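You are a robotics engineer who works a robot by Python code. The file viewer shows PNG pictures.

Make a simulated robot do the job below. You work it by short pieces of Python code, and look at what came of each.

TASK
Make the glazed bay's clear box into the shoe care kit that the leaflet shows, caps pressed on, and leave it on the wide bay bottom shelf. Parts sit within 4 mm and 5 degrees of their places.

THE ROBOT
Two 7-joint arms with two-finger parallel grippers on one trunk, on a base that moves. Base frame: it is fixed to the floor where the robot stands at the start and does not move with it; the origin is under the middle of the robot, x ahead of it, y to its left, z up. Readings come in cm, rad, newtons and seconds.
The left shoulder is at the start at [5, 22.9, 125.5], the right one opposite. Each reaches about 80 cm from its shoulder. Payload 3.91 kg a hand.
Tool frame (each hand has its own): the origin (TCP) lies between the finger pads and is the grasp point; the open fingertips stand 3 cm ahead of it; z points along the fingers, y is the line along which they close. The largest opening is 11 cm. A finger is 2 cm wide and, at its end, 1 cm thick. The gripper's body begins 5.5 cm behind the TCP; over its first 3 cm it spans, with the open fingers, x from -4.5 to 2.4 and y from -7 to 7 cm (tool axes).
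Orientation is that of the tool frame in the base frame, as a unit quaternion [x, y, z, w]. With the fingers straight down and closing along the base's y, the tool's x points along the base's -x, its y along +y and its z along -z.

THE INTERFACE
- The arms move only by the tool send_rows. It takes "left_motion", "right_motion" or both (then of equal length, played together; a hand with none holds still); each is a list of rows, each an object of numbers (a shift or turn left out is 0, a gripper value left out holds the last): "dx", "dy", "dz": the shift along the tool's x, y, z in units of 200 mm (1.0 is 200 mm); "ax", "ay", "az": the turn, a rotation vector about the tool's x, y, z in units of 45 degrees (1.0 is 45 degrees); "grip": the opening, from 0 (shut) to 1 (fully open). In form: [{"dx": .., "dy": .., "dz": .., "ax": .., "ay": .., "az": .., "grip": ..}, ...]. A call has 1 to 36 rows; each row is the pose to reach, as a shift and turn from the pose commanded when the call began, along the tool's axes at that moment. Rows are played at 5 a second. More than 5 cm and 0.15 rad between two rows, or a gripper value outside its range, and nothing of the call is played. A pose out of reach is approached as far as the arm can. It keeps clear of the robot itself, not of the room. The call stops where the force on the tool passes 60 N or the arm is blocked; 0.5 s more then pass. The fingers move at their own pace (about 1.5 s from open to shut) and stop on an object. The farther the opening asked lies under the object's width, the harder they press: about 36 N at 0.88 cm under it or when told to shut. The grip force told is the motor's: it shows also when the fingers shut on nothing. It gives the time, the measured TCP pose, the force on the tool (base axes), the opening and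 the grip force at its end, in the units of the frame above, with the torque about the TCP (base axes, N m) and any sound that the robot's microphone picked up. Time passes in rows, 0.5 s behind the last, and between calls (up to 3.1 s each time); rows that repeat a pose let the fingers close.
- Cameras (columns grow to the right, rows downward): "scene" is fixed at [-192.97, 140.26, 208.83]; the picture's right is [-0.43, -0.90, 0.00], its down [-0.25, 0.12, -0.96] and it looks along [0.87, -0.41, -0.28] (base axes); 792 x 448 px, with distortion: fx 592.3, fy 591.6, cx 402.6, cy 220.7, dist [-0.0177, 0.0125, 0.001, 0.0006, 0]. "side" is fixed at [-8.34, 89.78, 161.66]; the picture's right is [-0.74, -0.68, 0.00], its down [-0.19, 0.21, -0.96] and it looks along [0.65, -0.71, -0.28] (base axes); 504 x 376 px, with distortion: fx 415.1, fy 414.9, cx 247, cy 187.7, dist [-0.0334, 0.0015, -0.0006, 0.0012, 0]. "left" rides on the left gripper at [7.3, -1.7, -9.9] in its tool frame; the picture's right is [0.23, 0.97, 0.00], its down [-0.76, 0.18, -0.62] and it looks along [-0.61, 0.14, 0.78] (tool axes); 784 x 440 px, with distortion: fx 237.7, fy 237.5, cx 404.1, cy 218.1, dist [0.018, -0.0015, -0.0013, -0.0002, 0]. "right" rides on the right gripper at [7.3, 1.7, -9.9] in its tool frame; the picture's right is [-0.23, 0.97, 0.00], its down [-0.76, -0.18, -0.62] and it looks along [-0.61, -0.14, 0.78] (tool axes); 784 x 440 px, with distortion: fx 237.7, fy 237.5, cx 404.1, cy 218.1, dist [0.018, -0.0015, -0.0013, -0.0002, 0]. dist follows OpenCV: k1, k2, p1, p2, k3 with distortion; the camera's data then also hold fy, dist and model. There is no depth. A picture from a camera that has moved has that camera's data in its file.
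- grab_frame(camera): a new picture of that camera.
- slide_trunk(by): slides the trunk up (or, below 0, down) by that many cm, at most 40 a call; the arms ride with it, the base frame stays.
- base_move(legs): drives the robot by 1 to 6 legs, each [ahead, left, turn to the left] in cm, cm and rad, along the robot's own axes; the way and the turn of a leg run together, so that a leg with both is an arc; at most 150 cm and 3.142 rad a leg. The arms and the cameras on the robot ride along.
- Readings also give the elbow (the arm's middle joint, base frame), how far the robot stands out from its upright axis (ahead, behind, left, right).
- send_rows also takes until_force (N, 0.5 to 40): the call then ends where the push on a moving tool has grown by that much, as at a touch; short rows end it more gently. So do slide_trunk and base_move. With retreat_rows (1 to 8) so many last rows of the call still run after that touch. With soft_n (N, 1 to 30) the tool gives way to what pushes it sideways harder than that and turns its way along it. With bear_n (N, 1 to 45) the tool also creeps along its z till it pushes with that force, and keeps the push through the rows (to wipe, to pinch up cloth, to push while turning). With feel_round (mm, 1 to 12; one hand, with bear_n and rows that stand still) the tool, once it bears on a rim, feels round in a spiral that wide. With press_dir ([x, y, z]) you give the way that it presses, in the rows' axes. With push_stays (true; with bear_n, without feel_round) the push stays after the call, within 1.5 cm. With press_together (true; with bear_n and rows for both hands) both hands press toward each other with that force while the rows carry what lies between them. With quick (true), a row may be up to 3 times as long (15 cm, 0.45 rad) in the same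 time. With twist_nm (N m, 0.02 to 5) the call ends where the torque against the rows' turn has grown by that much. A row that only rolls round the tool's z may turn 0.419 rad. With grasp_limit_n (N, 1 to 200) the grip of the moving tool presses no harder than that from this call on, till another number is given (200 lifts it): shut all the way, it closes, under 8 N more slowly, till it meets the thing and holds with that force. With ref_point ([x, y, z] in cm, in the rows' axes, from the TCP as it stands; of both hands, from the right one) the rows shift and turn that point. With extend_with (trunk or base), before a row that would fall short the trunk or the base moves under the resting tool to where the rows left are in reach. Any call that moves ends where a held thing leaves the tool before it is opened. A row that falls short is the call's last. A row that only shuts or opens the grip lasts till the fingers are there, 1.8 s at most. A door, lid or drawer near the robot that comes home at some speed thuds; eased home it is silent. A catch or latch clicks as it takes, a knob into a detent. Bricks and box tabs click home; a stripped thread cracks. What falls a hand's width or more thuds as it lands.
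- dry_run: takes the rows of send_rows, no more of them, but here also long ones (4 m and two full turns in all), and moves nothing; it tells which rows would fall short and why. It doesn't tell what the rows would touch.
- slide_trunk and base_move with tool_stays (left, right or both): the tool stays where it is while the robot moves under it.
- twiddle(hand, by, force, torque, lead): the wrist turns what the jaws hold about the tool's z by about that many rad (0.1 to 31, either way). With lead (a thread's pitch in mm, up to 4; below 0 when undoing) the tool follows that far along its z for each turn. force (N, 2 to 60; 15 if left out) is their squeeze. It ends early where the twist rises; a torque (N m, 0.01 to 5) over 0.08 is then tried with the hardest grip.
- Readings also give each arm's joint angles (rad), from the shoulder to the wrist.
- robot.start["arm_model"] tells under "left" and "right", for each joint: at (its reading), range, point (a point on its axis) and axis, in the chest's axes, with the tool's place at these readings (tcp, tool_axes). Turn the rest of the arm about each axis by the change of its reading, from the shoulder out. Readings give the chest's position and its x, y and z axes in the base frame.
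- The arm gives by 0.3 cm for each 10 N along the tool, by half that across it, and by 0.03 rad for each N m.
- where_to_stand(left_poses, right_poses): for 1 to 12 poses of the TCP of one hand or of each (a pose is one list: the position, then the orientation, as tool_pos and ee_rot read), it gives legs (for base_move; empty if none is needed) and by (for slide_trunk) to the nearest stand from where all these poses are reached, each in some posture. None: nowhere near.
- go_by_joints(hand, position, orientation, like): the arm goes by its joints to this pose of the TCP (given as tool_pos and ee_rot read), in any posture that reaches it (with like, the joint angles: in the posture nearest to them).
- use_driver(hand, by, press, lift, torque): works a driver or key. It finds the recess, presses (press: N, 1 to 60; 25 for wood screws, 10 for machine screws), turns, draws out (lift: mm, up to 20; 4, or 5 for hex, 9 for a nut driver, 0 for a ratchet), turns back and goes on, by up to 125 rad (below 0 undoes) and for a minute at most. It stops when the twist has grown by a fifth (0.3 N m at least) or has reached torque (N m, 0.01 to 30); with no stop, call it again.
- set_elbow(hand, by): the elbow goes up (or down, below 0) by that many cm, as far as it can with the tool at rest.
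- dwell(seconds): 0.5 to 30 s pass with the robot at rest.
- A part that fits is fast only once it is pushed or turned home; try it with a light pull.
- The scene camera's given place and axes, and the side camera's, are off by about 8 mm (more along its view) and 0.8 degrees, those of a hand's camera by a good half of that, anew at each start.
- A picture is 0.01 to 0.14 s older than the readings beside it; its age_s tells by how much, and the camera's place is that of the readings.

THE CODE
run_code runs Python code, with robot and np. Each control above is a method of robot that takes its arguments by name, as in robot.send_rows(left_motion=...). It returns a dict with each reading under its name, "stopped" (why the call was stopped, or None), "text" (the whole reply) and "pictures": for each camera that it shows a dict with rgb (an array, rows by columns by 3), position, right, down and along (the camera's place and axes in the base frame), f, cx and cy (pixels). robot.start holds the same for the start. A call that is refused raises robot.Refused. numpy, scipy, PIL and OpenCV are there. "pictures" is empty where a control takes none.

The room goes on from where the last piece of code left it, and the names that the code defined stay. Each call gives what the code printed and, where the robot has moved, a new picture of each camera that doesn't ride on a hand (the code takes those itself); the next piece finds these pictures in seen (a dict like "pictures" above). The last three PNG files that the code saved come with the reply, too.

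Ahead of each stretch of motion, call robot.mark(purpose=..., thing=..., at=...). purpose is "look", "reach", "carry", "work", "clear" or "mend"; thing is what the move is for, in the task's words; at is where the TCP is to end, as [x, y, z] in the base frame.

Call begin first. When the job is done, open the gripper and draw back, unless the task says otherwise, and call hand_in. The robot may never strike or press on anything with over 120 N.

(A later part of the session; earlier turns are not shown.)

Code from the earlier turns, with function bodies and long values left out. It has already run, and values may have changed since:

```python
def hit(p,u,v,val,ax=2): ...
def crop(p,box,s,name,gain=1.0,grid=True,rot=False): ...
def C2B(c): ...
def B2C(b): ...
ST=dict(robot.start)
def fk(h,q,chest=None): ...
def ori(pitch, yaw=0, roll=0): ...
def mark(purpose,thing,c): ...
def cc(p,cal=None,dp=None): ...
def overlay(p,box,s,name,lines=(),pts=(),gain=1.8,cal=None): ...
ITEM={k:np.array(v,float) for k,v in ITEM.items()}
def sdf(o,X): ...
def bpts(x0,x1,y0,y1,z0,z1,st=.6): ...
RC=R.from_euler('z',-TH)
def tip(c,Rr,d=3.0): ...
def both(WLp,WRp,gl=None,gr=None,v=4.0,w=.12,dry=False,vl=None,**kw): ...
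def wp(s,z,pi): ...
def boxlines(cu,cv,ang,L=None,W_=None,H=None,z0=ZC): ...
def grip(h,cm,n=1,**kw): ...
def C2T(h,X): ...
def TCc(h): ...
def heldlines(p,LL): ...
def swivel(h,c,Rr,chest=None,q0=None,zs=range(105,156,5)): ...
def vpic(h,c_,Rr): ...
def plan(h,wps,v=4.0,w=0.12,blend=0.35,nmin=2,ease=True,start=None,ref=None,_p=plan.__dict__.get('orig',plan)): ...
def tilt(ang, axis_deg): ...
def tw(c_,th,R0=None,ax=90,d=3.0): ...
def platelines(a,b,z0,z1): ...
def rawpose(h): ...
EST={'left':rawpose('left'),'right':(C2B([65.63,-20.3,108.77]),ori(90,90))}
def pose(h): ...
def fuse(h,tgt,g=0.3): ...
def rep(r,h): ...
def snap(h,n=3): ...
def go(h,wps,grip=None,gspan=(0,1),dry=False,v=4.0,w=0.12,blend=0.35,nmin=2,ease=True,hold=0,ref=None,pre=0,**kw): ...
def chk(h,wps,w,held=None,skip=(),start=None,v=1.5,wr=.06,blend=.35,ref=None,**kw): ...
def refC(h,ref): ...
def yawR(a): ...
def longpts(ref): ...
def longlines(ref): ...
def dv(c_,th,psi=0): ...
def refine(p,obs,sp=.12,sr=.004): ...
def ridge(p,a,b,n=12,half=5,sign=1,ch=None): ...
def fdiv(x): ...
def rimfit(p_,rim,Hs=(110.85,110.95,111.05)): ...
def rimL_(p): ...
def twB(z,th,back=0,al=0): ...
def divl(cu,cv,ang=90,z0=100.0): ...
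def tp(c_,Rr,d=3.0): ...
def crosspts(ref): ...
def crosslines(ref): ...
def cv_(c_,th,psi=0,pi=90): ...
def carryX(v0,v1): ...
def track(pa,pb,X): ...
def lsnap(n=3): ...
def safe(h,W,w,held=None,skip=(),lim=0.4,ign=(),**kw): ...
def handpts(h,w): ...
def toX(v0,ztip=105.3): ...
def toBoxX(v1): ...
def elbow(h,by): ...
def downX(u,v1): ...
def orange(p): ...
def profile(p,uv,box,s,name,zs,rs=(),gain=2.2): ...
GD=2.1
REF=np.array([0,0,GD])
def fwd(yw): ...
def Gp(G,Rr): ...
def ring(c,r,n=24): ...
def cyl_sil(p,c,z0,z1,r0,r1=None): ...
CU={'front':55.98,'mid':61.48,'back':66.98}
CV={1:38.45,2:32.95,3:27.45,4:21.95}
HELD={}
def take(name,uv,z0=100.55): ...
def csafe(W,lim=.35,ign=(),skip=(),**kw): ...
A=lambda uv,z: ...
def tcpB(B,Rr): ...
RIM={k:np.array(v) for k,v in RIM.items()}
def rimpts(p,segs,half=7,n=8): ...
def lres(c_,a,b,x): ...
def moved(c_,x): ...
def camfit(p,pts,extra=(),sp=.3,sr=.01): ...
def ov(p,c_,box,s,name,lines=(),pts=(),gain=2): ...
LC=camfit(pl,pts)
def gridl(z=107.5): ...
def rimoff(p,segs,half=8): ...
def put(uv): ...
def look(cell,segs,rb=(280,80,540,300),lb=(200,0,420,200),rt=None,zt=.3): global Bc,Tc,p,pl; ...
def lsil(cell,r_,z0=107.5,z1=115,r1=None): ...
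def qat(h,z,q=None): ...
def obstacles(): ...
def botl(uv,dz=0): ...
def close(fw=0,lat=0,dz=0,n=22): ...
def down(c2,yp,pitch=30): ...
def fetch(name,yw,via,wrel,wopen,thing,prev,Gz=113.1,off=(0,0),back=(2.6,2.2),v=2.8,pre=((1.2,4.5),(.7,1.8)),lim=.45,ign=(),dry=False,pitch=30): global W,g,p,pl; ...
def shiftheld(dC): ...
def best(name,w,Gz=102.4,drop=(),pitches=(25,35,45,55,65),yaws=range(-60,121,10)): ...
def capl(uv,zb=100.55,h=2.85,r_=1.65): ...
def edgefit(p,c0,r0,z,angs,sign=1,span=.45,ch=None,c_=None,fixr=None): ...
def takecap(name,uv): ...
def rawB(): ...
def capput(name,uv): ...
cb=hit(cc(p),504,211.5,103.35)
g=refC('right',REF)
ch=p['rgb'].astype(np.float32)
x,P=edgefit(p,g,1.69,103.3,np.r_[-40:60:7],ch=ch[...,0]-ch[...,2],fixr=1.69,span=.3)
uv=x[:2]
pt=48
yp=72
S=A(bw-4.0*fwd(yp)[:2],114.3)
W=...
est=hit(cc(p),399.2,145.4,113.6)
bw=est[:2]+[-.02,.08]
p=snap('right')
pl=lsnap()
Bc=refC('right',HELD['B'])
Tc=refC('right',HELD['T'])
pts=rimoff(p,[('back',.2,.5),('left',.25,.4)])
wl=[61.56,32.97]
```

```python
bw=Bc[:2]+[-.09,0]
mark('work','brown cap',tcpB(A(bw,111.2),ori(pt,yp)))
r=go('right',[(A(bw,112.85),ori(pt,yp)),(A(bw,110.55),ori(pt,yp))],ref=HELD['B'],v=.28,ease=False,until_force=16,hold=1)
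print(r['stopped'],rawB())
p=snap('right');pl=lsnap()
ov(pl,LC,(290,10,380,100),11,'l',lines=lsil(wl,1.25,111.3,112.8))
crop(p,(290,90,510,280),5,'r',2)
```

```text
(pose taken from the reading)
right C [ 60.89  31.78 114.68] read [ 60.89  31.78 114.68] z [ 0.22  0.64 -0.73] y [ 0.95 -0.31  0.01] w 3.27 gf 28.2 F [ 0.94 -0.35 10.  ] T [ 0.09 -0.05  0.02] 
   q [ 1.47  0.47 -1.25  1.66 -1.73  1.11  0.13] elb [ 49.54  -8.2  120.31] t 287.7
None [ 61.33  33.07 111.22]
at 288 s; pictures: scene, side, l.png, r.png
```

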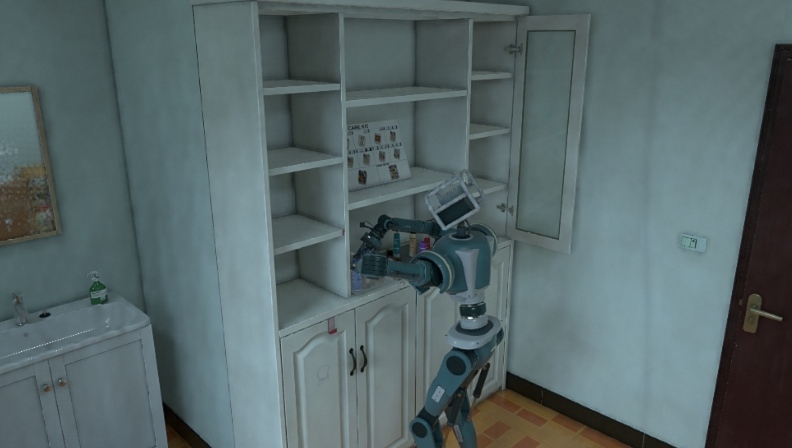

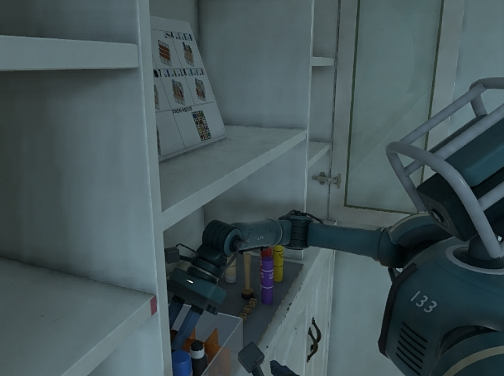

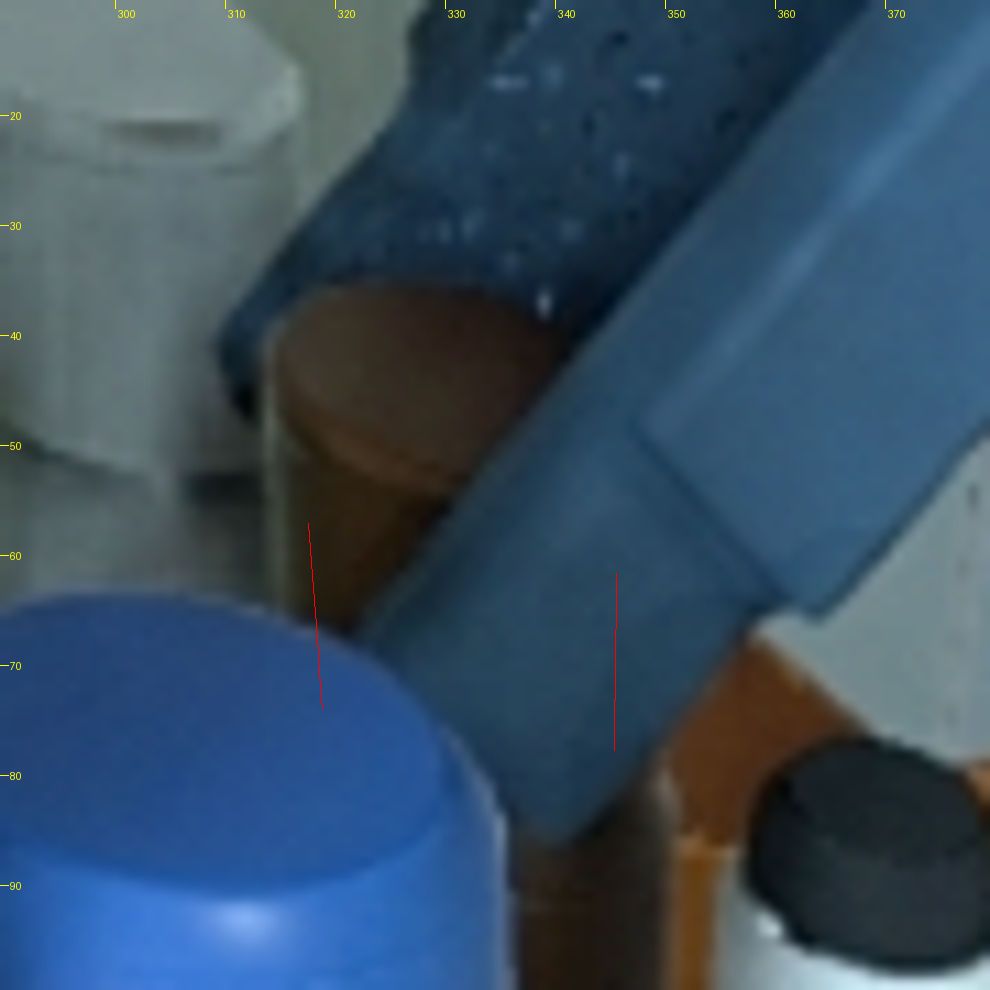

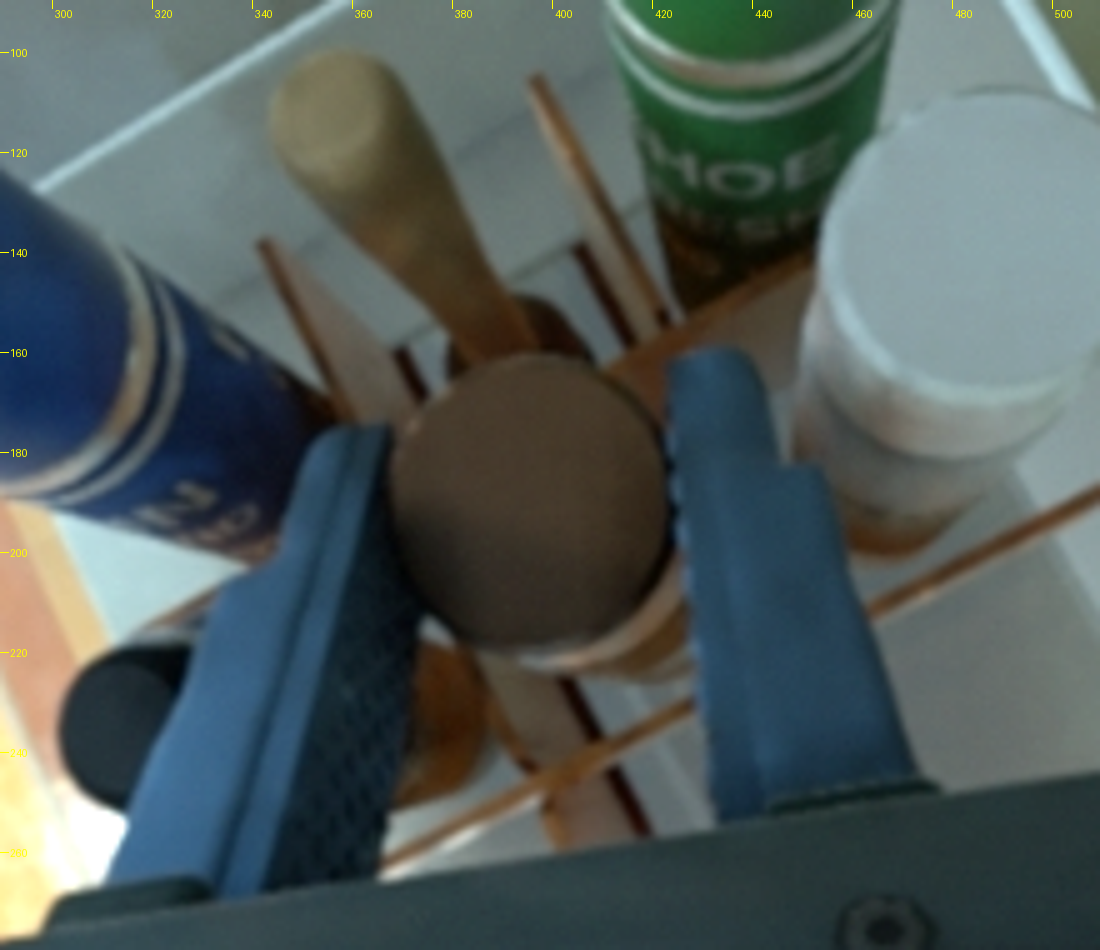

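```python
def setcmd(B,Rr): EST['right']=(C2B(tcpB(B,Rr)),Rr)
setcmd(A(bw,110.55),ori(pt,yp))
bp=A(bw+[.1,.05],110.1)
r=go('right',[(bp,ori(pt,yp))],ref=HELD['B'],v=.2,ease=False,hold=1)
print(r['stopped'],rawB())
p=snap('right');pl=lsnap()
ov(pl,LC,(290,10,380,100),11,'l',lines=lsil(wl,1.25,111.3,112.8))
```

```text
(pose taken from the reading)
right C [ 60.92  31.78 114.5 ] read [ 60.92  31.78 114.5 ] z [ 0.21  0.65 -0.73] y [ 0.95 -0.31  0.  ] w 3.27 gf 28.5 F [-0.97  0.26 16.6 ] T [ 0.12  0.06 -0.03] 
   q [ 1.47  0.47 -1.25  1.66 -1.74  1.1   0.13] elb [ 49.65  -8.36 120.51] t 288.7
  >> heard: snap
None [ 61.35  33.08 111.05]
at 289 s; pictures: scene, side, l.png
```

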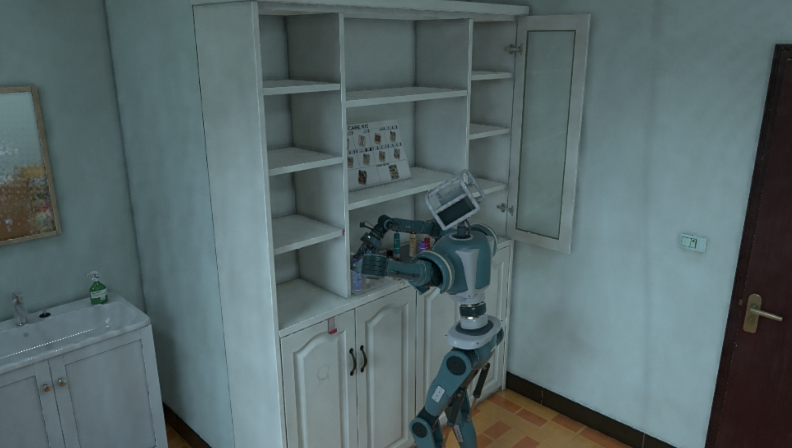

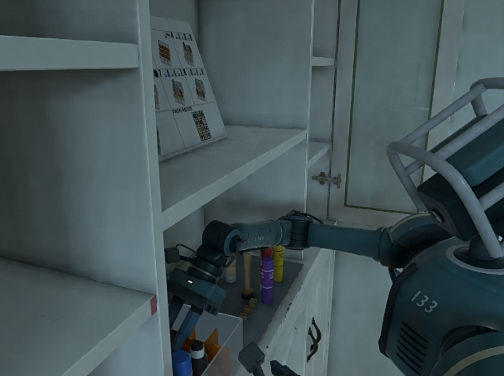

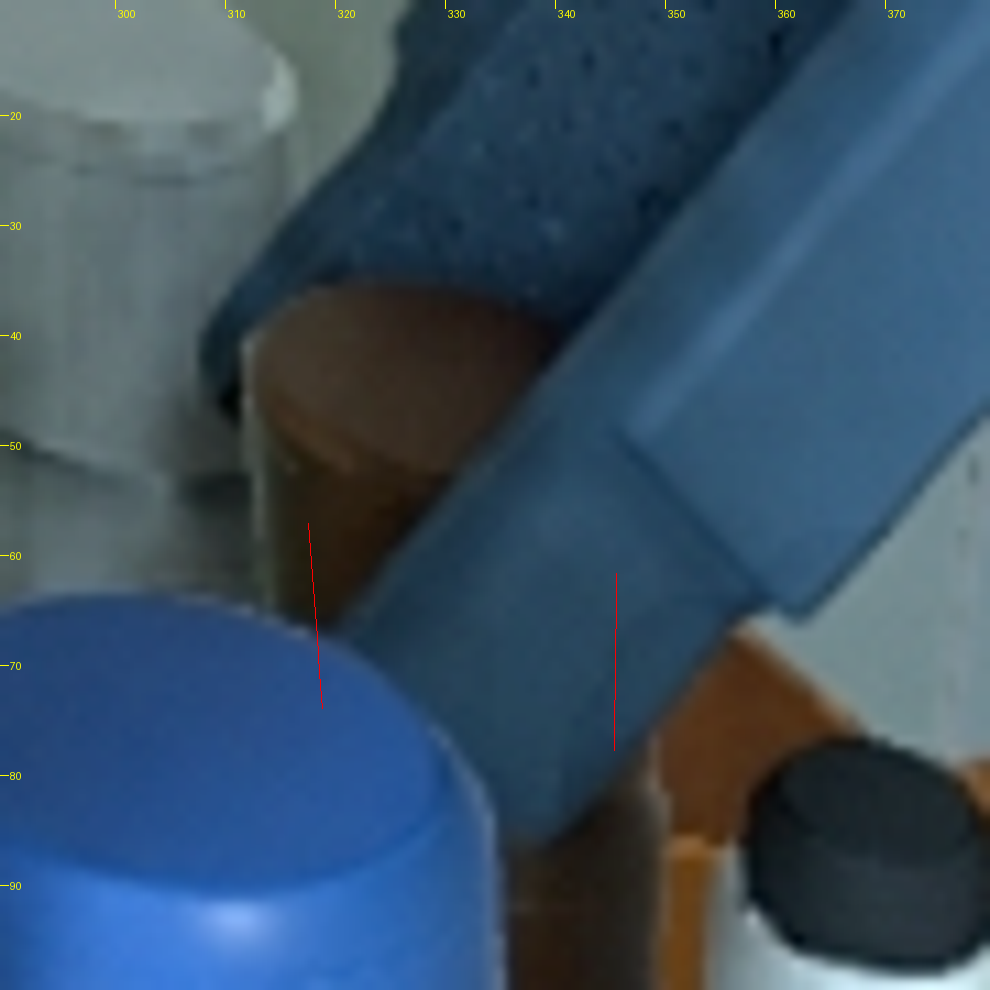

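```python
setcmd(bp,ori(pt,yp));capput('capB',[61.53,32.95])
rel=A([61.52,33.13],111.2);st=(tcpB(rel,ori(pt,yp)),ori(pt,yp));g=st[0]+GD*(RC*st[1]).as_matrix()[:,2]
ITEM['teal'][:2]=[74.1,-4.15];yw=10;G=A(ITEM['teal'],112.5);pk=42
W=[(g-1.6*fwd(yp)+[0,0,2.8],ori(pt,yp)),(A([65,15],118),ori(45,52)),(G-1.2*fwd(yw)+[0,1.0,4.8],ori(pk,yw+6)),(G-.6*fwd(yw)+[0,0,1.7],ori(pk,yw)),(G,ori(pk,yw))]
safe('right',W[:1],4.1,ref=REF,lim=.25,start=st)
safe('right',W,4.8,ref=REF,lim=.3,start=st,ign=('finger-capB','finger-capW'))
mark('clear','brown cap',Gp(*W[0]))
go('right',[st],grip=4.1,gspan=(.99,1),hold=1,nmin=2,ease=False,v=.55)
mark('reach','teal tube',Gp(*W[-1]))
go('right',W,grip=4.8,gspan=(.3,1),ref=REF,v=3.0)
g=refC('right',REF);print(g);p=snap('right');pl=lsnap()
overlay(p,(300,100,520,290),5,'r',lines=[ring(A(g,113.43),1.15),ring(A(g,113.0),1.5)]+capl(ITEM['capK'],r_=1.7)+cyl_sil(p,g,100.9,113.0,1.5),gain=2)
ov(pl,LC,(250,0,410,130),6,'l',lines=lsil([CU['back'],CV[2]],1.7,111.3,114)+lsil([CU['mid'],CV[2]],1.7,111.3,114)+lsil([CU['mid'],CV[2]],1.8,107,110.3))
```

```text
clear: finger-capB 0.3@1, finger-capW 0.5@0, finger-brown_n 0.7@0, finger-brown_t 0.9@0, finger-black_t 1.1@0, finger-black_n 1.1@0, finger-white_n 1.1@0, finger-white_t 1.1@0, finger-brown_s 1.2@0, finger-brown 1.6@0, finger-black_s 1.6@0, finger-white_s 1.7@0 | ik 0.00 [ 1.52  0.5  -1.22  1.68 -1.67  1.17  0.13]
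 | ik 0.00 [ 1.52  0.5  -1.22  1.68 -1.67  1.17  0.13]
  clear: finger-capW 0.2@0, finger-capB 0.6@0, finger-white_t 0.8@0, finger-black_n 0.8@0, finger-black_t 0.8@0, finger-teal 0.8@28, finger-white_n 0.9@0, finger-brown_n 1.0@0, finger-brown_t 1.3@0, finger-brown_s 1.4@0, finger-black_s 1.5@0, finger-white_s 1.6@0 | ik 0.00 [ 1.37  1.21 -1.2   1.85 -2.12  1.11  0.74]
 | ik 0.00 [ 1.37  1.21 -1.2   1.85 -2.12  1.11  0.74]
right C [ 61.09  31.87 114.65] read [ 61.05  31.84 114.58] z [ 0.21  0.64 -0.74] y [ 0.95 -0.31 -0.  ] w 4.14 gf 0.1 F [-0.67 -0.07  0.3 ] T [ 0.04  0.01 -0.01] 
   q [ 1.48  0.46 -1.25  1.65 -1.72  1.13  0.13] elb [ 49.86  -7.79 120.31] t 289.8
right C [ 72.56  -4.42 113.92] read [ 72.56  -4.42 113.96] z [ 0.73  0.13 -0.67] y [ 0.17 -0.98  0.  ] w 4.86 gf 0.1 F [ 0.69  0.7  -0.1 ] T [ 0.    0.01 -0.03] 
   q [ 1.31  1.21 -1.13  1.85 -2.14  1.12  0.73] elb [ 37.31 -27.41 120.45] t 293.6
[ 74.1   -4.15 112.52]
at 294 s; pictures: scene, side, r.png, l.png
```

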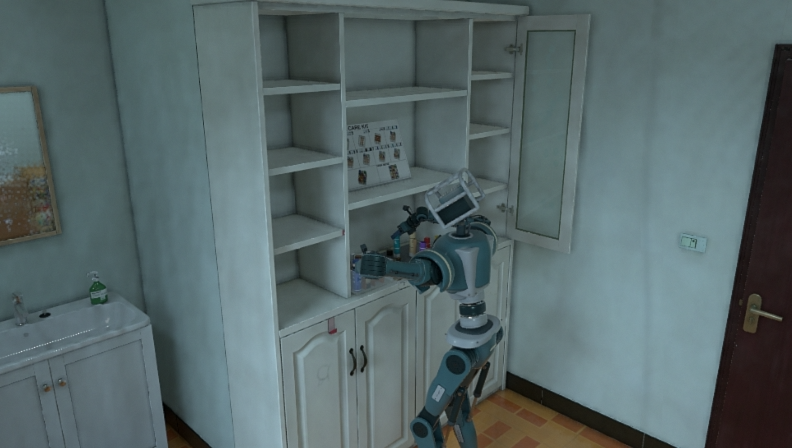

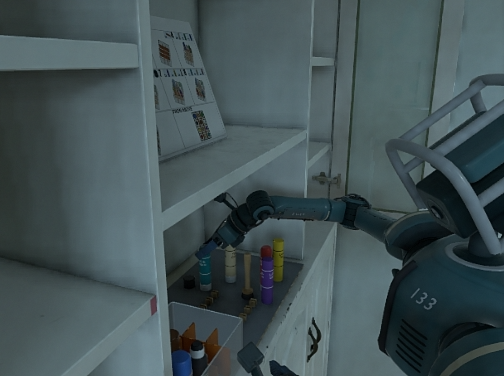

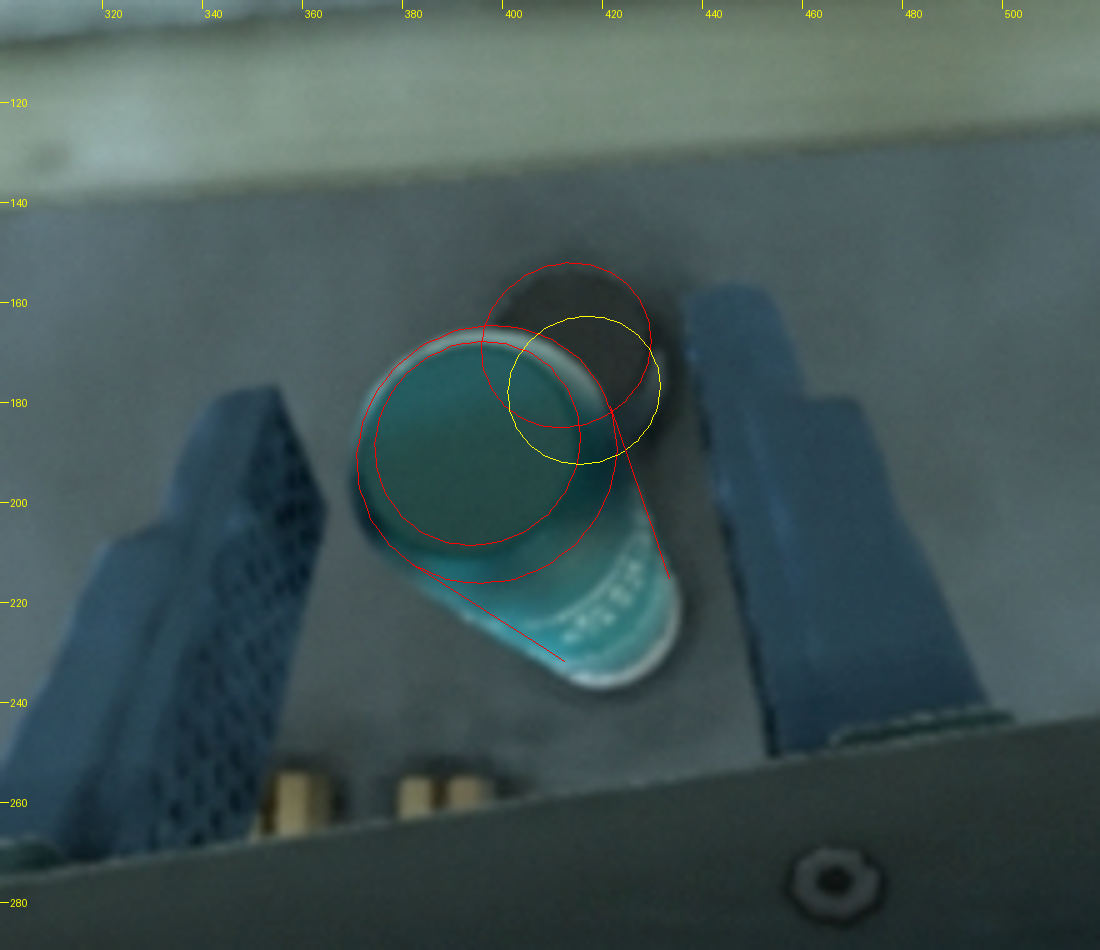

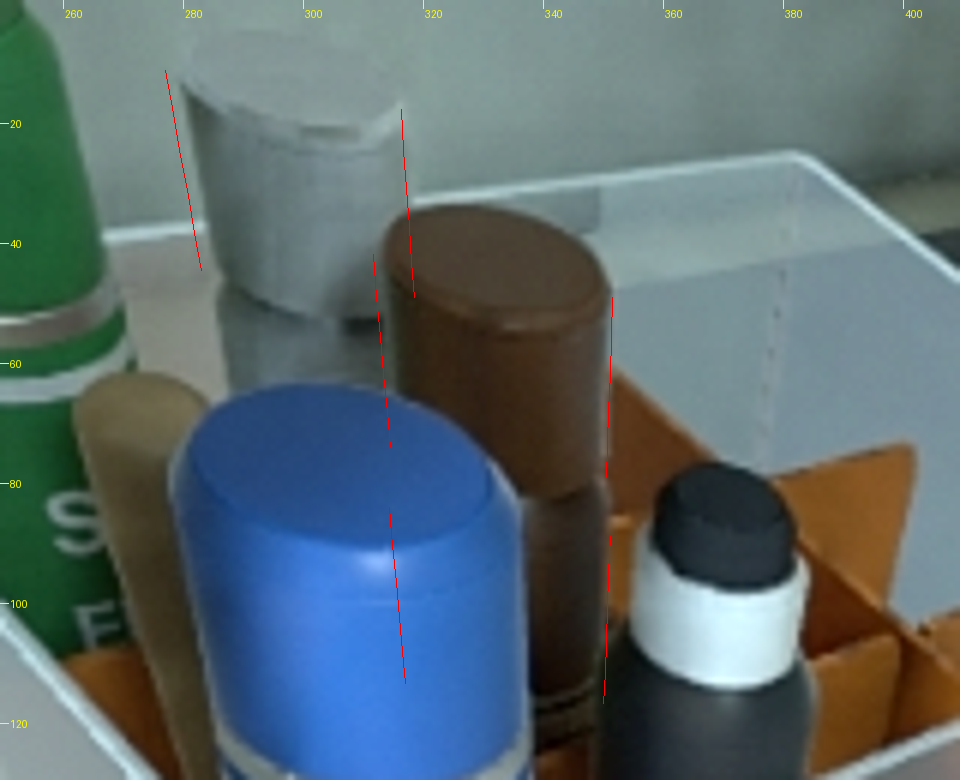

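```python
IT=dict(ITEM);uv=g[:2]-.07*fwd(10)[:2];ITEM['teal']=np.array([*uv,113.43,1.55]);take('teal',uv)
t2=np.array([78.0,5.2]);R0=ori(pk,10)
W1=[(A(uv+[0,.3],101.8),R0),(A([75.3,1],102.1),R0),(A(t2,101.6),R0),(A(t2,100.85),R0)]
q1=chk('right',W1,3.0,held=HELD['pts'],ref=HELD['B'],top=6)
ITEM['teal']=np.array([*t2,113.43,1.55]);g2=A(t2,112.5)
for pt_,yw in((48,0),(52,0),(55,-5),(55,5),(52,-10)):
    G=A(ITEM['capK'],102.45)
    W2=[(g2-1.6*fwd(10)+[0,0,3.4],R0),(A([76.5,-2.4],115),ori(pt_-2,yw+2)),(G-1*fwd(yw)+[0,0,6],ori(pt_,yw)),(G,ori(pt_,yw))]
    print(pt_,yw);chk('right',W2,5.0,ref=REF,start=(Gp(g2,R0),R0),q0=q1,top=8,skip=('mat','counter'))
del ITEM['teal']
```

```text
clear: held-mat 0.3@9, held-counter 0.8@9, held-capK 1.4@1, held-hold69_-1 2.2@1, finger-beige 2.7@0, rail-beige 2.9@0 | ik 0.00 [ 1.37  0.89 -1.18  1.67 -2.27  1.22  0.82]
48 0
  clear: forearm-red -0.4@17, rail-beige 0.3@15, forearm-brush2 0.7@17, finger-capK 0.8@15, finger-teal 0.9@5, forearm-yellow 0.9@17, wrist-brush2 1.4@17, flange-brush2 1.6@17 | ik 0.00 [ 1.21  0.99 -1.23  1.57 -2.31  1.1   0.88]
52 0
  clear: forearm-red 0.3@17, rail-beige 0.3@15, finger-capK 0.8@15, finger-teal 0.9@4, forearm-yellow 1.0@17, forearm-brush2 1.4@17, flange-beige 2.3@16, rail-teal 2.4@17 | ik 0.00 [ 1.24  0.96 -1.22  1.52 -2.23  1.15  0.82]
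55 -5
  clear: forearm-red 0.4@17, finger-capK 0.8@16, finger-teal 0.8@5, rail-beige 1.1@16, forearm-yellow 1.4@17, forearm-brush2 1.8@17, rail-teal 1.8@17, forearm-purple 2.6@17 | ik 0.00 [ 1.26  0.92 -1.23  1.48 -2.22  1.24  0.88]
55 5
  clear: rail-beige -0.4@15, forearm-red 0.8@17, finger-capK 0.8@16, finger-teal 1.0@0, forearm-yellow 1.0@17, flange-beige 1.7@17, forearm-brush2 2.3@17, rail-teal 2.6@17 | ik 0.00 [ 1.25  0.96 -1.21  1.47 -2.12  1.15  0.66]
52 -10
  clear: forearm-red -0.0@18, finger-teal 0.7@5, finger-capK 0.8@16, forearm-brush2 1.1@18, forearm-yellow 1.4@18, rail-teal 1.6@18, forearm-purple 1.6@18, rail-beige 1.9@18 | ik 0.00 [ 1.25  0.91 -1.24  1.51 -2.32  1.26  1.02]
at 294 s; pictures: none, as the robot has not moved
```

```python
ITEM['teal']=np.array([*t2,113.43,1.55])
pt_,yw=52,-7
W2=[(g2-1.6*fwd(10)+[0,0,3.6],R0),(A([77,-2.6],115.5),ori(pt_-2,yw+2)),(G-.6*fwd(yw)+[0,0,6],ori(pt_,yw)),(G,ori(pt_,yw))]
for dz in(5,8):
    q0=qat('right',120.45+dz);q1=chk('right',W1,3.0,held=HELD['pts'],ref=HELD['B'],top=3,q0=q0,skip=('teal','mat','counter'))
    q2=chk('right',W2,5.0,ref=REF,start=(Gp(g2,R0),R0),q0=q1,top=8,skip=('mat','counter'))
    W3=[(G+[-.2,0,9],ori(pt_,yw)),(A([76.5,-2.5],117.3),ori(pt_-1,yw+6)),(A([65,10],117.3),ori(50,35)),(A([54.3,29.6],116.2),ori(pt_,64)),(A([56,33.2],116),ori(pt_,64)),(A([56,33.2],113),ori(pt_,64))]
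    q3=chk('right',W3,3.3,ref=REF,start=(Gp(G,ori(pt_,yw)),ori(pt_,yw)),q0=q2,top=8,skip=('mat','counter','capK','black'));print(B2C(fk('right',q3,None)[2][3]))
del ITEM['teal']
```

```text
clear: held-capK 1.4@1, held-hold69_-1 2.2@1, finger-beige 2.7@0 | ik 0.00 [ 1.75  0.92 -1.7   1.67 -2.12  1.02  0.98]
  clear: finger-capK 0.8@16, finger-teal 1.0@0, rail-beige 1.5@15, rail-teal 1.8@18, forearm-brush2 2.3@18, forearm-red 2.5@18, wrist-brush2 3.1@18, flange-brush2 3.2@18 | ik 0.00 [ 1.63  0.94 -1.78  1.52 -2.12  1.04  1.11]
  clear: finger-box0 0.8@42, finger-capB 0.9@41, finger-brown_n 1.3@42, rail-beige 1.4@1, finger-blue 1.5@40, finger-brown_t 1.6@41, wrist-shelf 1.6@12, finger-brown_s 1.8@42 | ik 0.00 [ 1.78  0.48 -1.6   1.86 -1.72  1.    0.58]
[ 49.05  -8.51 128.97]
  clear: held-capK 1.4@1, held-hold69_-1 2.2@1, finger-beige 2.7@0 | ik 0.00 [ 1.98  0.88 -2.02  1.67 -2.05  0.89  1.07]
  clear: finger-capK 0.8@16, finger-teal 1.0@0, rail-beige 1.5@15, rail-teal 1.8@18, forearm-brush2 2.7@18, forearm-shelf 2.9@6, wrist-brush2 3.1@18, flange-brush2 3.2@18 | ik 0.00 [ 1.84  0.89 -2.1   1.52 -2.02  0.92  1.2 ]
  clear: finger-box0 0.8@42, finger-capB 0.9@41, finger-brown_n 1.3@42, rail-beige 1.4@1, finger-blue 1.5@40, forearm-shelf 1.5@11, finger-brown_t 1.6@41, wrist-shelf 1.6@12 | ik 0.00 [ 1.97  0.45 -1.82  1.86 -1.6   0.82  0.6 ]
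[ 47.74  -8.13 133.88]
at 294 s; pictures: none, as the robot has not moved
```

```python
elbow('right',4.3)
grip('right',0,grasp_limit_n=20)
assert 2.7<ST['right_width']<3.3
ITEM['teal']=np.array([*uv,113.43,1.55]);g=refC('right',REF);take('teal',g[:2]-.07*fwd(10)[:2])
csafe(W1,lim=.6)
mark('carry','teal tube',tcpB(A(t2,100.55),R0))
go('right',W1,ref=HELD['B'],v=1.6)
go('right',[(A(t2,100.2),R0)],ref=HELD['B'],v=.25,ease=False,until_force=2.5)
Bc=refC('right',HELD['B']);print(Bc);p=snap('right')
overlay(p,(300,100,600,290),4,'r',lines=[ring(A(Bc,113.43),1.15),ring(A(Bc,113.0),1.5)]+capl(ITEM['capK'],r_=1.7)+cyl_sil(p,Bc,100.9,113.0,1.5),gain=2)
```

```text
right C [ 72.56  -4.41 113.92] read [ 72.57  -4.39 113.92] z [ 0.73  0.13 -0.67] y [ 0.17 -0.98 -0.  ] w 4.86 gf 0.1 F [-0.44 -0.05  0.7 ] T [ 0.01  0.01 -0.01] 
   q [ 1.62  1.24 -1.54  1.85 -2.1   1.    0.81] elb [ 37.07 -27.66 124.84] t 294.9
right C [ 72.56  -4.41 113.92] read [ 72.57  -4.4  113.99] z [ 0.73  0.13 -0.67] y [ 0.17 -0.98 -0.  ] w 2.97 gf 17.5 F [-0.11  0.57  0.1 ] T [-0.01  0.    0.01] 
   q [ 1.62  1.24 -1.54  1.85 -2.1   1.    0.81] elb [ 37.07 -27.66 124.84] t 296.3
  clear: held-mat 0.3@9, held-counter 0.8@9, held-capK 1.4@1, held-hold69_-1 2.2@1, finger-beige 2.7@0, rail-beige 2.9@0, held-hold69_2 3.1@3, ctrl-brush2 3.2@0, ctrl-beige 3.5@0, held-hold69_6 4.6@5, rail-brush2 5.3@0, held-beige 5.4@0 | ik 0.00 [ 1.63  0.92 -1.54  1.67 -2.18  1.08  0.94]
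 | ik 0.00 [ 1.63  0.92 -1.54  1.67 -2.18  1.08  0.94]
right C [ 76.54   4.91 114.21] read [ 76.57   4.83 114.18] z [ 0.73  0.13 -0.67] y [ 0.17 -0.98 -0.  ] w 2.97 gf 17.6 F [-0.04 -0.09 -0.7 ] T [0.02 0.02 0.  ] 
   q [ 1.6   0.93 -1.52  1.68 -2.19  1.08  0.93] elb [ 44.19 -20.88 124.59] t 298.7
right C [ 76.49   4.95 113.85] read [ 76.38   5.01 113.86] z [ 0.73  0.13 -0.67] y [ 0.17 -0.98 -0.  ] w 2.97 gf 17.3 F [0.28 0.75 0.1 ] T [ 0.01 -0.03 -0.04] 
   q [ 1.6   0.93 -1.52  1.68 -2.19  1.08  0.94] elb [ 44.28 -21.17 124.74] t 299.9
  >> stopped in row 3 (right hand): the force on the tool changed by as much as was asked; the commanded pose now lies on the row's line, as far along as the tool got
[ 77.97   5.22 100.48]
at 300 s; pictures: scene, side, r.png
```

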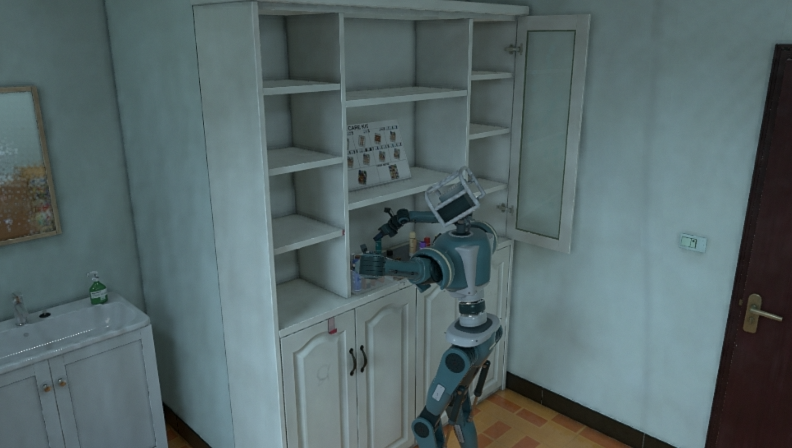

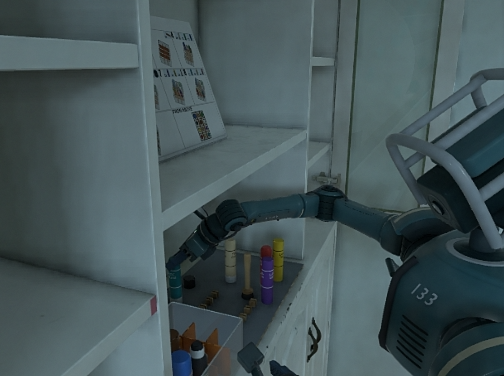

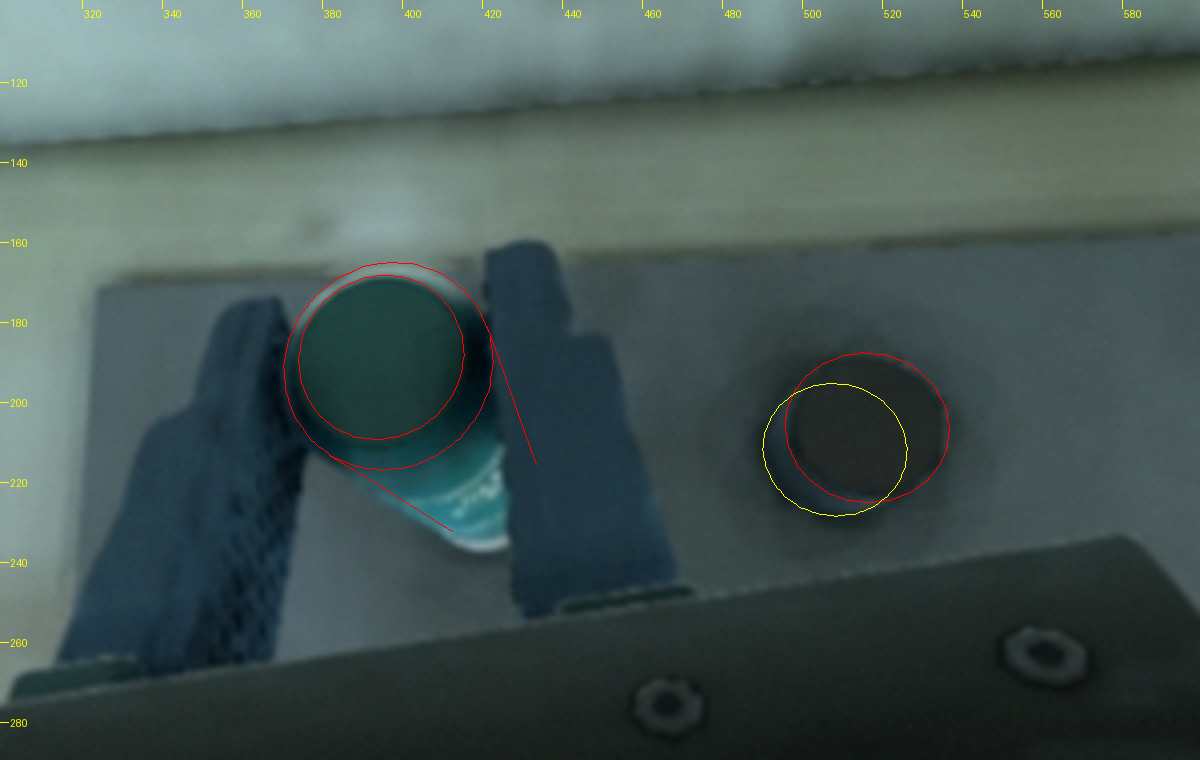

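```python
ITEM['teal']=np.array([Bc[0]-.03,Bc[1],113.43,1.55]);ITEM['beige'][:2]+=[.2,-.05]
pt=52;yw=-7
fetch('capK',yw,[(A([77,-2.6],115.5),ori(pt-2,yw+2))],4.5,5.1,'black cap','teal tube',Gz=102.45,back=(1.6,3.6),pre=((.6,6),),pitch=pt,v=2.0,lim=.5,off=(-.08,0))
overlay(p,(330,130,470,250),7,'r',lines=capl(g,r_=1.69),gain=2.5)
x,P=edgefit(p,g,1.69,103.3,np.r_[-50:130:10],sign=0,fixr=1.69,span=.35);print(x[:2]-g[:2])
```

```text
clear: finger-teal 0.7@1, wrist-shelf 5.1@4, forearm-shelf 5.6@4, rail-teal 6.2@0, cam-shelf 6.5@4, ctrl-teal 6.8@0, flange-shelf 7.0@4, ctrl-brush2 7.6@0, forearm-red 7.8@0, forearm-purple 8.2@0, forearm-yellow 8.3@0, finger-back 8.3@0 | ik 0.00 [ 1.66  0.95 -1.49  1.73 -2.13  1.16  0.92]
 | ik 0.00 [ 1.66  0.95 -1.49  1.73 -2.13  1.16  0.92]
  clear: finger-mat 0.6@18, finger-capK 0.8@17, finger-teal 1.0@0, finger-counter 1.1@18, rail-beige 1.5@17, rail-teal 1.8@18, forearm-red 1.8@18, forearm-brush2 2.0@18, wrist-brush2 3.1@18, forearm-yellow 3.1@18, flange-brush2 3.2@18, forearm-purple 3.2@18 | ik 0.00 [ 1.48  0.95 -1.58  1.52 -2.19  1.11  1.07]
 | ik 0.00 [ 1.48  0.95 -1.58  1.52 -2.19  1.11  1.07]
right C [ 76.49   4.95 113.85] read [ 76.37   5.01 113.84] z [ 0.73  0.13 -0.67] y [ 0.17 -0.98 -0.  ] w 4.47 gf 0.0 F [-0.76 -0.89  0.  ] T [-0.   -0.01  0.03] 
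   q [ 1.6   0.93 -1.52  1.68 -2.19  1.08  0.94] elb [ 44.28 -21.17 124.74] t 300.4
right C [ 77.51  -3.48 104.1 ] read [ 77.5   -3.51 104.08] z [ 0.61 -0.07 -0.79] y [-0.12 -0.99  0.  ] w 5.1 gf 0.0 F [ 0.32 -0.01  0.1 ] T [-0.04  0.01  0.03] 
   q [ 1.46  0.96 -1.56  1.52 -2.21  1.11  1.06] elb [ 43.46 -21.95 121.51] t 303.6
[ 78.8   -3.63 102.44]
circle [78.77 -3.8   1.69] sd 0.125
[-0.02 -0.17]
at 304 s; pictures: scene, side, r.png
```

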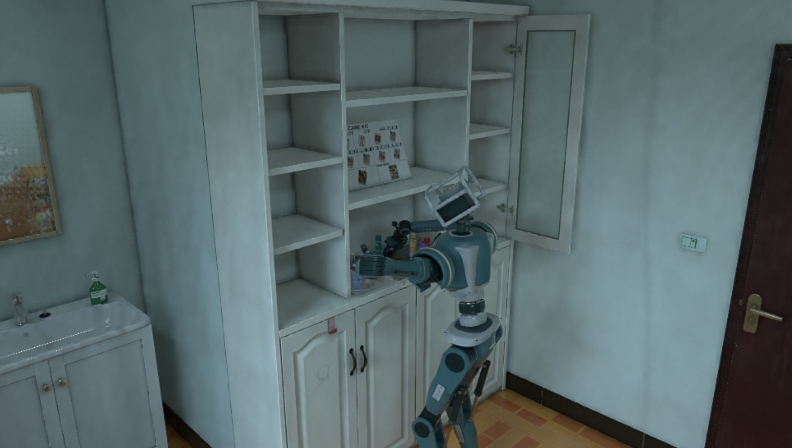

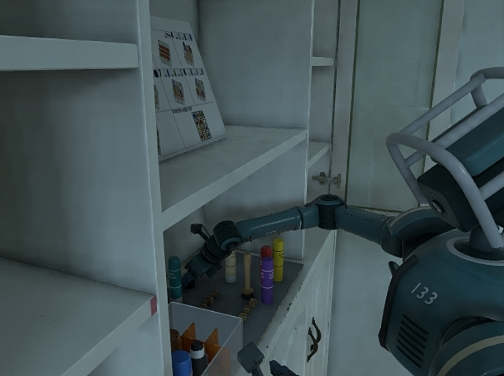

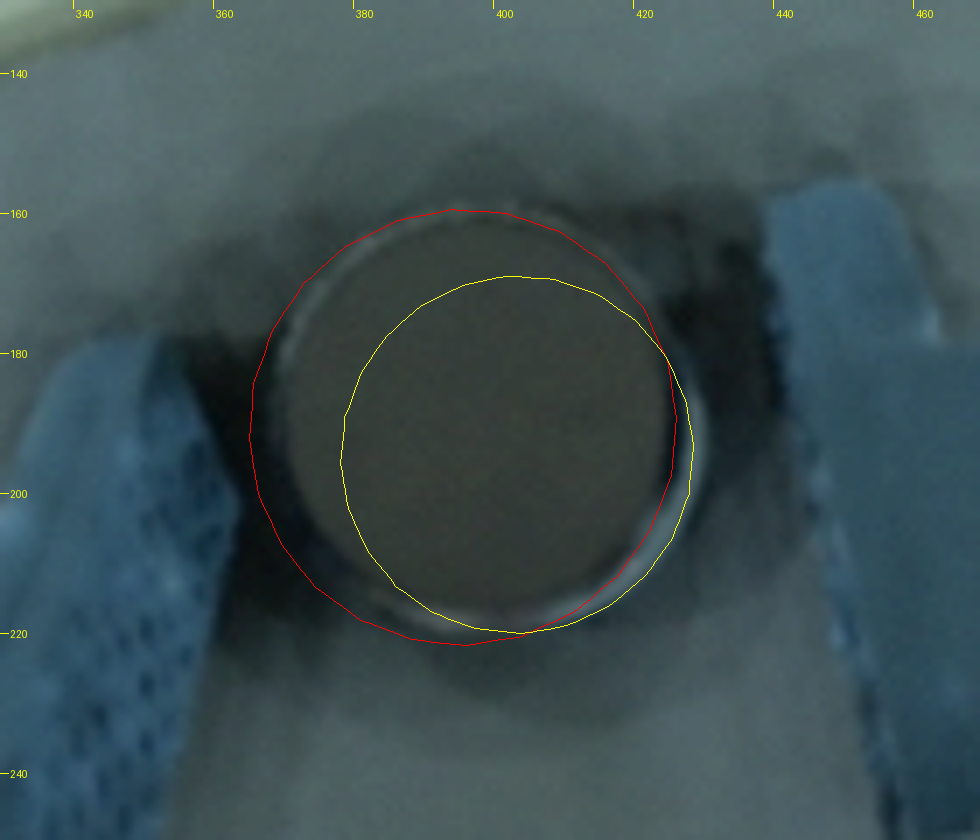

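```python
grip('right',0,grasp_limit_n=30)
p=snap('right');g=refC('right',REF);uv=g[:2]+.05*fwd(yw)[:2]
assert 3.2<ST['right_width']<3.4
overlay(p,(330,130,470,250),6,'r2',lines=capl(uv,r_=1.69),gain=2.5)
takecap('capK',uv);yp=66;bw=np.array([56.0,33.12]);S=A(bw-4.0*fwd(yp)[:2],114.3)
W=[(A(uv+[-.2,0],109),ori(pt,yw)),(A([76.3,-2.6],115.2),ori(pt-2,yw+6)),(A([65,9],115.2),ori(49,35)),(A([56.5,22],114.6),ori(51,59)),(S,ori(pt,yp))]
csafe(W+[(A(bw,114.2),ori(pt,yp))],lim=.4,ign=('finger-mat',))
mark('carry','black cap',tcpB(A(bw,113.2),ori(pt,yp)))
go('right',W,ref=HELD['B'],v=2.8,w=.11)
p=snap('right');pl=lsnap();Bc=refC('right',HELD['B']);Tc=refC('right',HELD['T']);print(Bc,Tc)
pts=rimoff(p,[('back',.2,.5),('left',.25,.4)])
ov(p,cc(p),(330,100,470,240),7,'r',lines=[ring(Tc-[0,0,.1],1.69),ring(A(bw,113.6),.75),(ring(A(bw,112.8),1.25),(0,255,255))]+list(RIM.values())+gridl(),pts=pts)
```

```text
right C [ 77.51  -3.48 104.1 ] read [ 77.48  -3.47 104.06] z [ 0.61 -0.07 -0.79] y [-0.12 -0.99  0.  ] w 3.29 gf 28.4 F [-0.3  -0.53 -0.3 ] T [ 0.03 -0.    0.01] 
   q [ 1.46  0.96 -1.56  1.53 -2.21  1.11  1.07] elb [ 43.46 -21.95 121.51] t 304.8
  clear: held-black_t 0.6@38, held-mat 0.8@0, held-counter 1.3@0, finger-black_t 1.3@40, finger-mat 1.4@0, held-black_n 1.4@40, rail-beige 1.4@2, finger-capB 1.7@40, held-blue 1.8@40, rail-teal 1.8@0, finger-counter 1.9@0, finger-blue 1.9@40 | ik 0.00 [ 1.68  0.48 -1.42  1.84 -1.72  1.14  0.48]
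 | ik 0.00 [ 1.68  0.48 -1.42  1.84 -1.72  1.14  0.48]
right C [ 53.83  28.26 117.85] read [ 53.84  28.3  117.86] z [ 0.25  0.56 -0.79] y [ 0.91 -0.41  0.  ] w 3.29 gf 28.4 F [-0.21  0.29  0.3 ] T [ 0.01 -0.01  0.02] 
   q [ 1.7   0.59 -1.41  1.98 -1.7   1.15  0.52] elb [ 48.27 -12.01 127.72] t 309.7
[ 54.38  29.48 114.3 ] [ 54.38  29.48 117.15]
rim offsets {'back': (-0.13, 0.02), 'left': (0.22, 0.37)}
at 310 s; pictures: scene, side, r2.png, r.png
```

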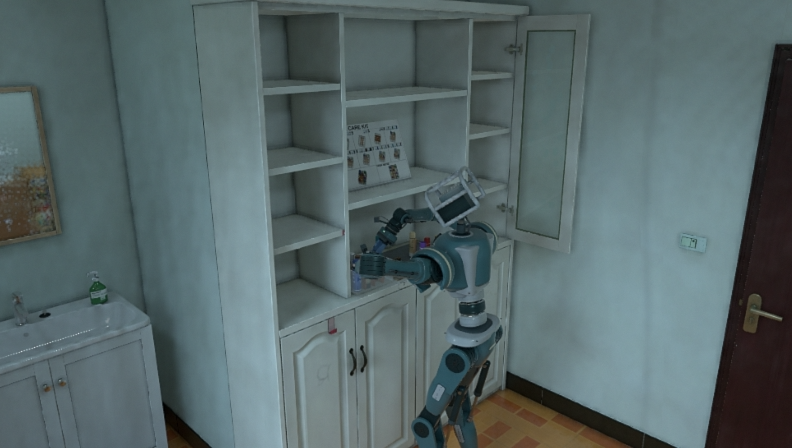

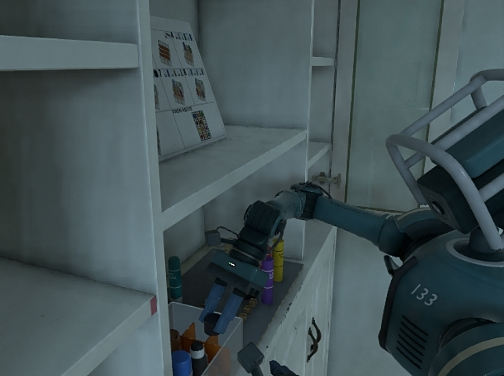

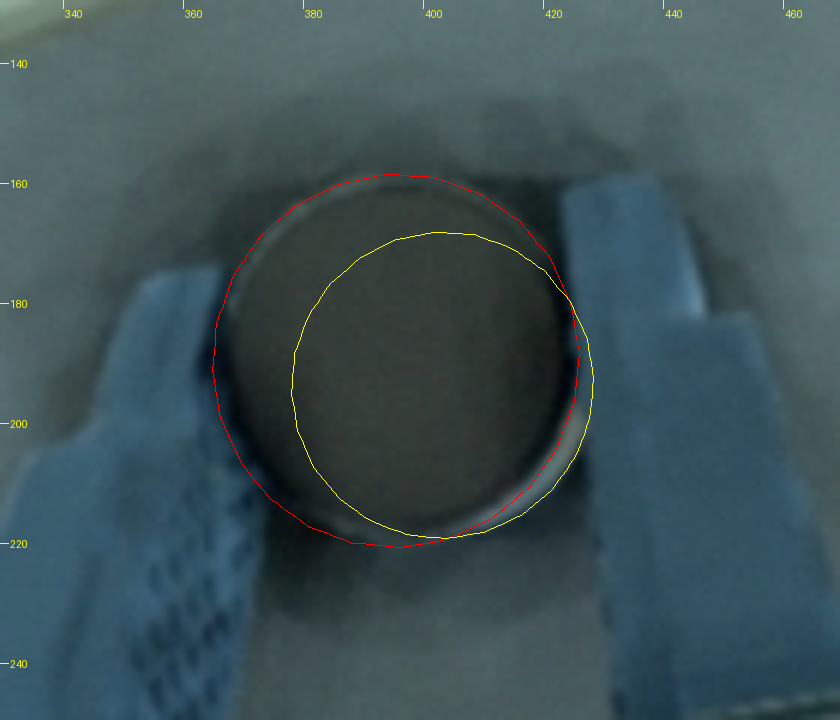

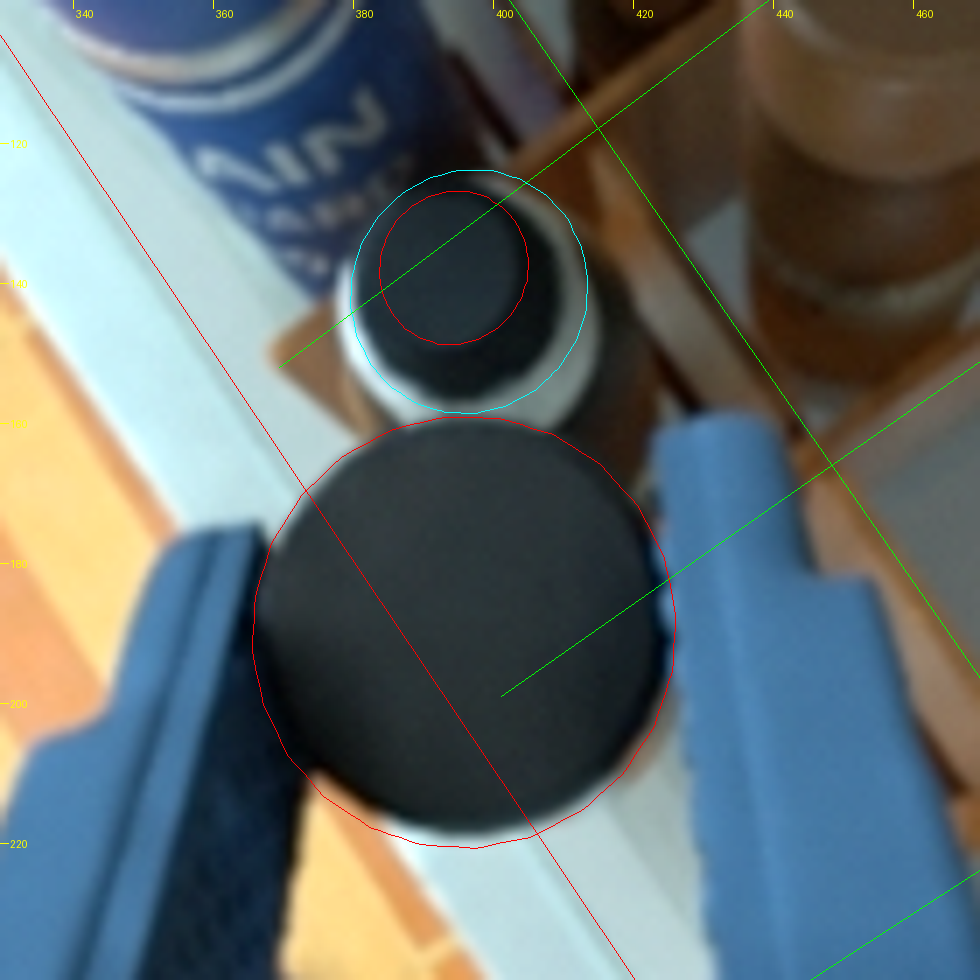

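```python
est=hit(cc(p),393.0,138.4,113.6);print(est)
shiftheld(.03*fwd(yp))
bw=est[:2]+[0,.08]
go('right',[(A(bw,114.2),ori(pt,yp)),(A(bw,113.1),ori(pt,yp))],ref=HELD['B'],v=1.0,blend=.3)
p=snap('right');pl=lsnap();Bc=refC('right',HELD['B']);Tc=refC('right',HELD['T']);print(Bc,Tc)
pts=rimoff(p,[('back',.1,.4),('left',.38,.46)])
wl=[55.95,32.92]
ov(pl,LC,(325,40,415,130),11,'l',lines=lsil(wl,1.3,111.3,112.8)+lsil(wl,1.66,113.5,116))
ov(p,cc(p),(300,100,520,290),5,'r',lines=[ring(Tc-[0,0,.1],1.69),ring(A(Tc,108.5),1.8)]+list(RIM.values())+gridl(),pts=pts)
```

```text
[ 55.9   33.14 113.6 ]
right C [ 55.39  31.98 116.72] read [ 55.48  32.   116.88] z [ 0.25  0.56 -0.79] y [ 0.91 -0.41  0.  ] w 3.29 gf 28.3 F [-0.75 -0.57  0.  ] T [ 0.    0.   -0.01] 
   q [ 1.67  0.47 -1.44  1.85 -1.74  1.12  0.5 ] elb [ 49.67  -8.6  127.09] t 311.3
[ 55.95  33.23 113.17] [ 55.95  33.23 116.02]
rim offsets {'back': (-0.04, 0.02), 'left': (0.22, 0.0)}
at 311 s; pictures: scene, side, l.png, r.png
```

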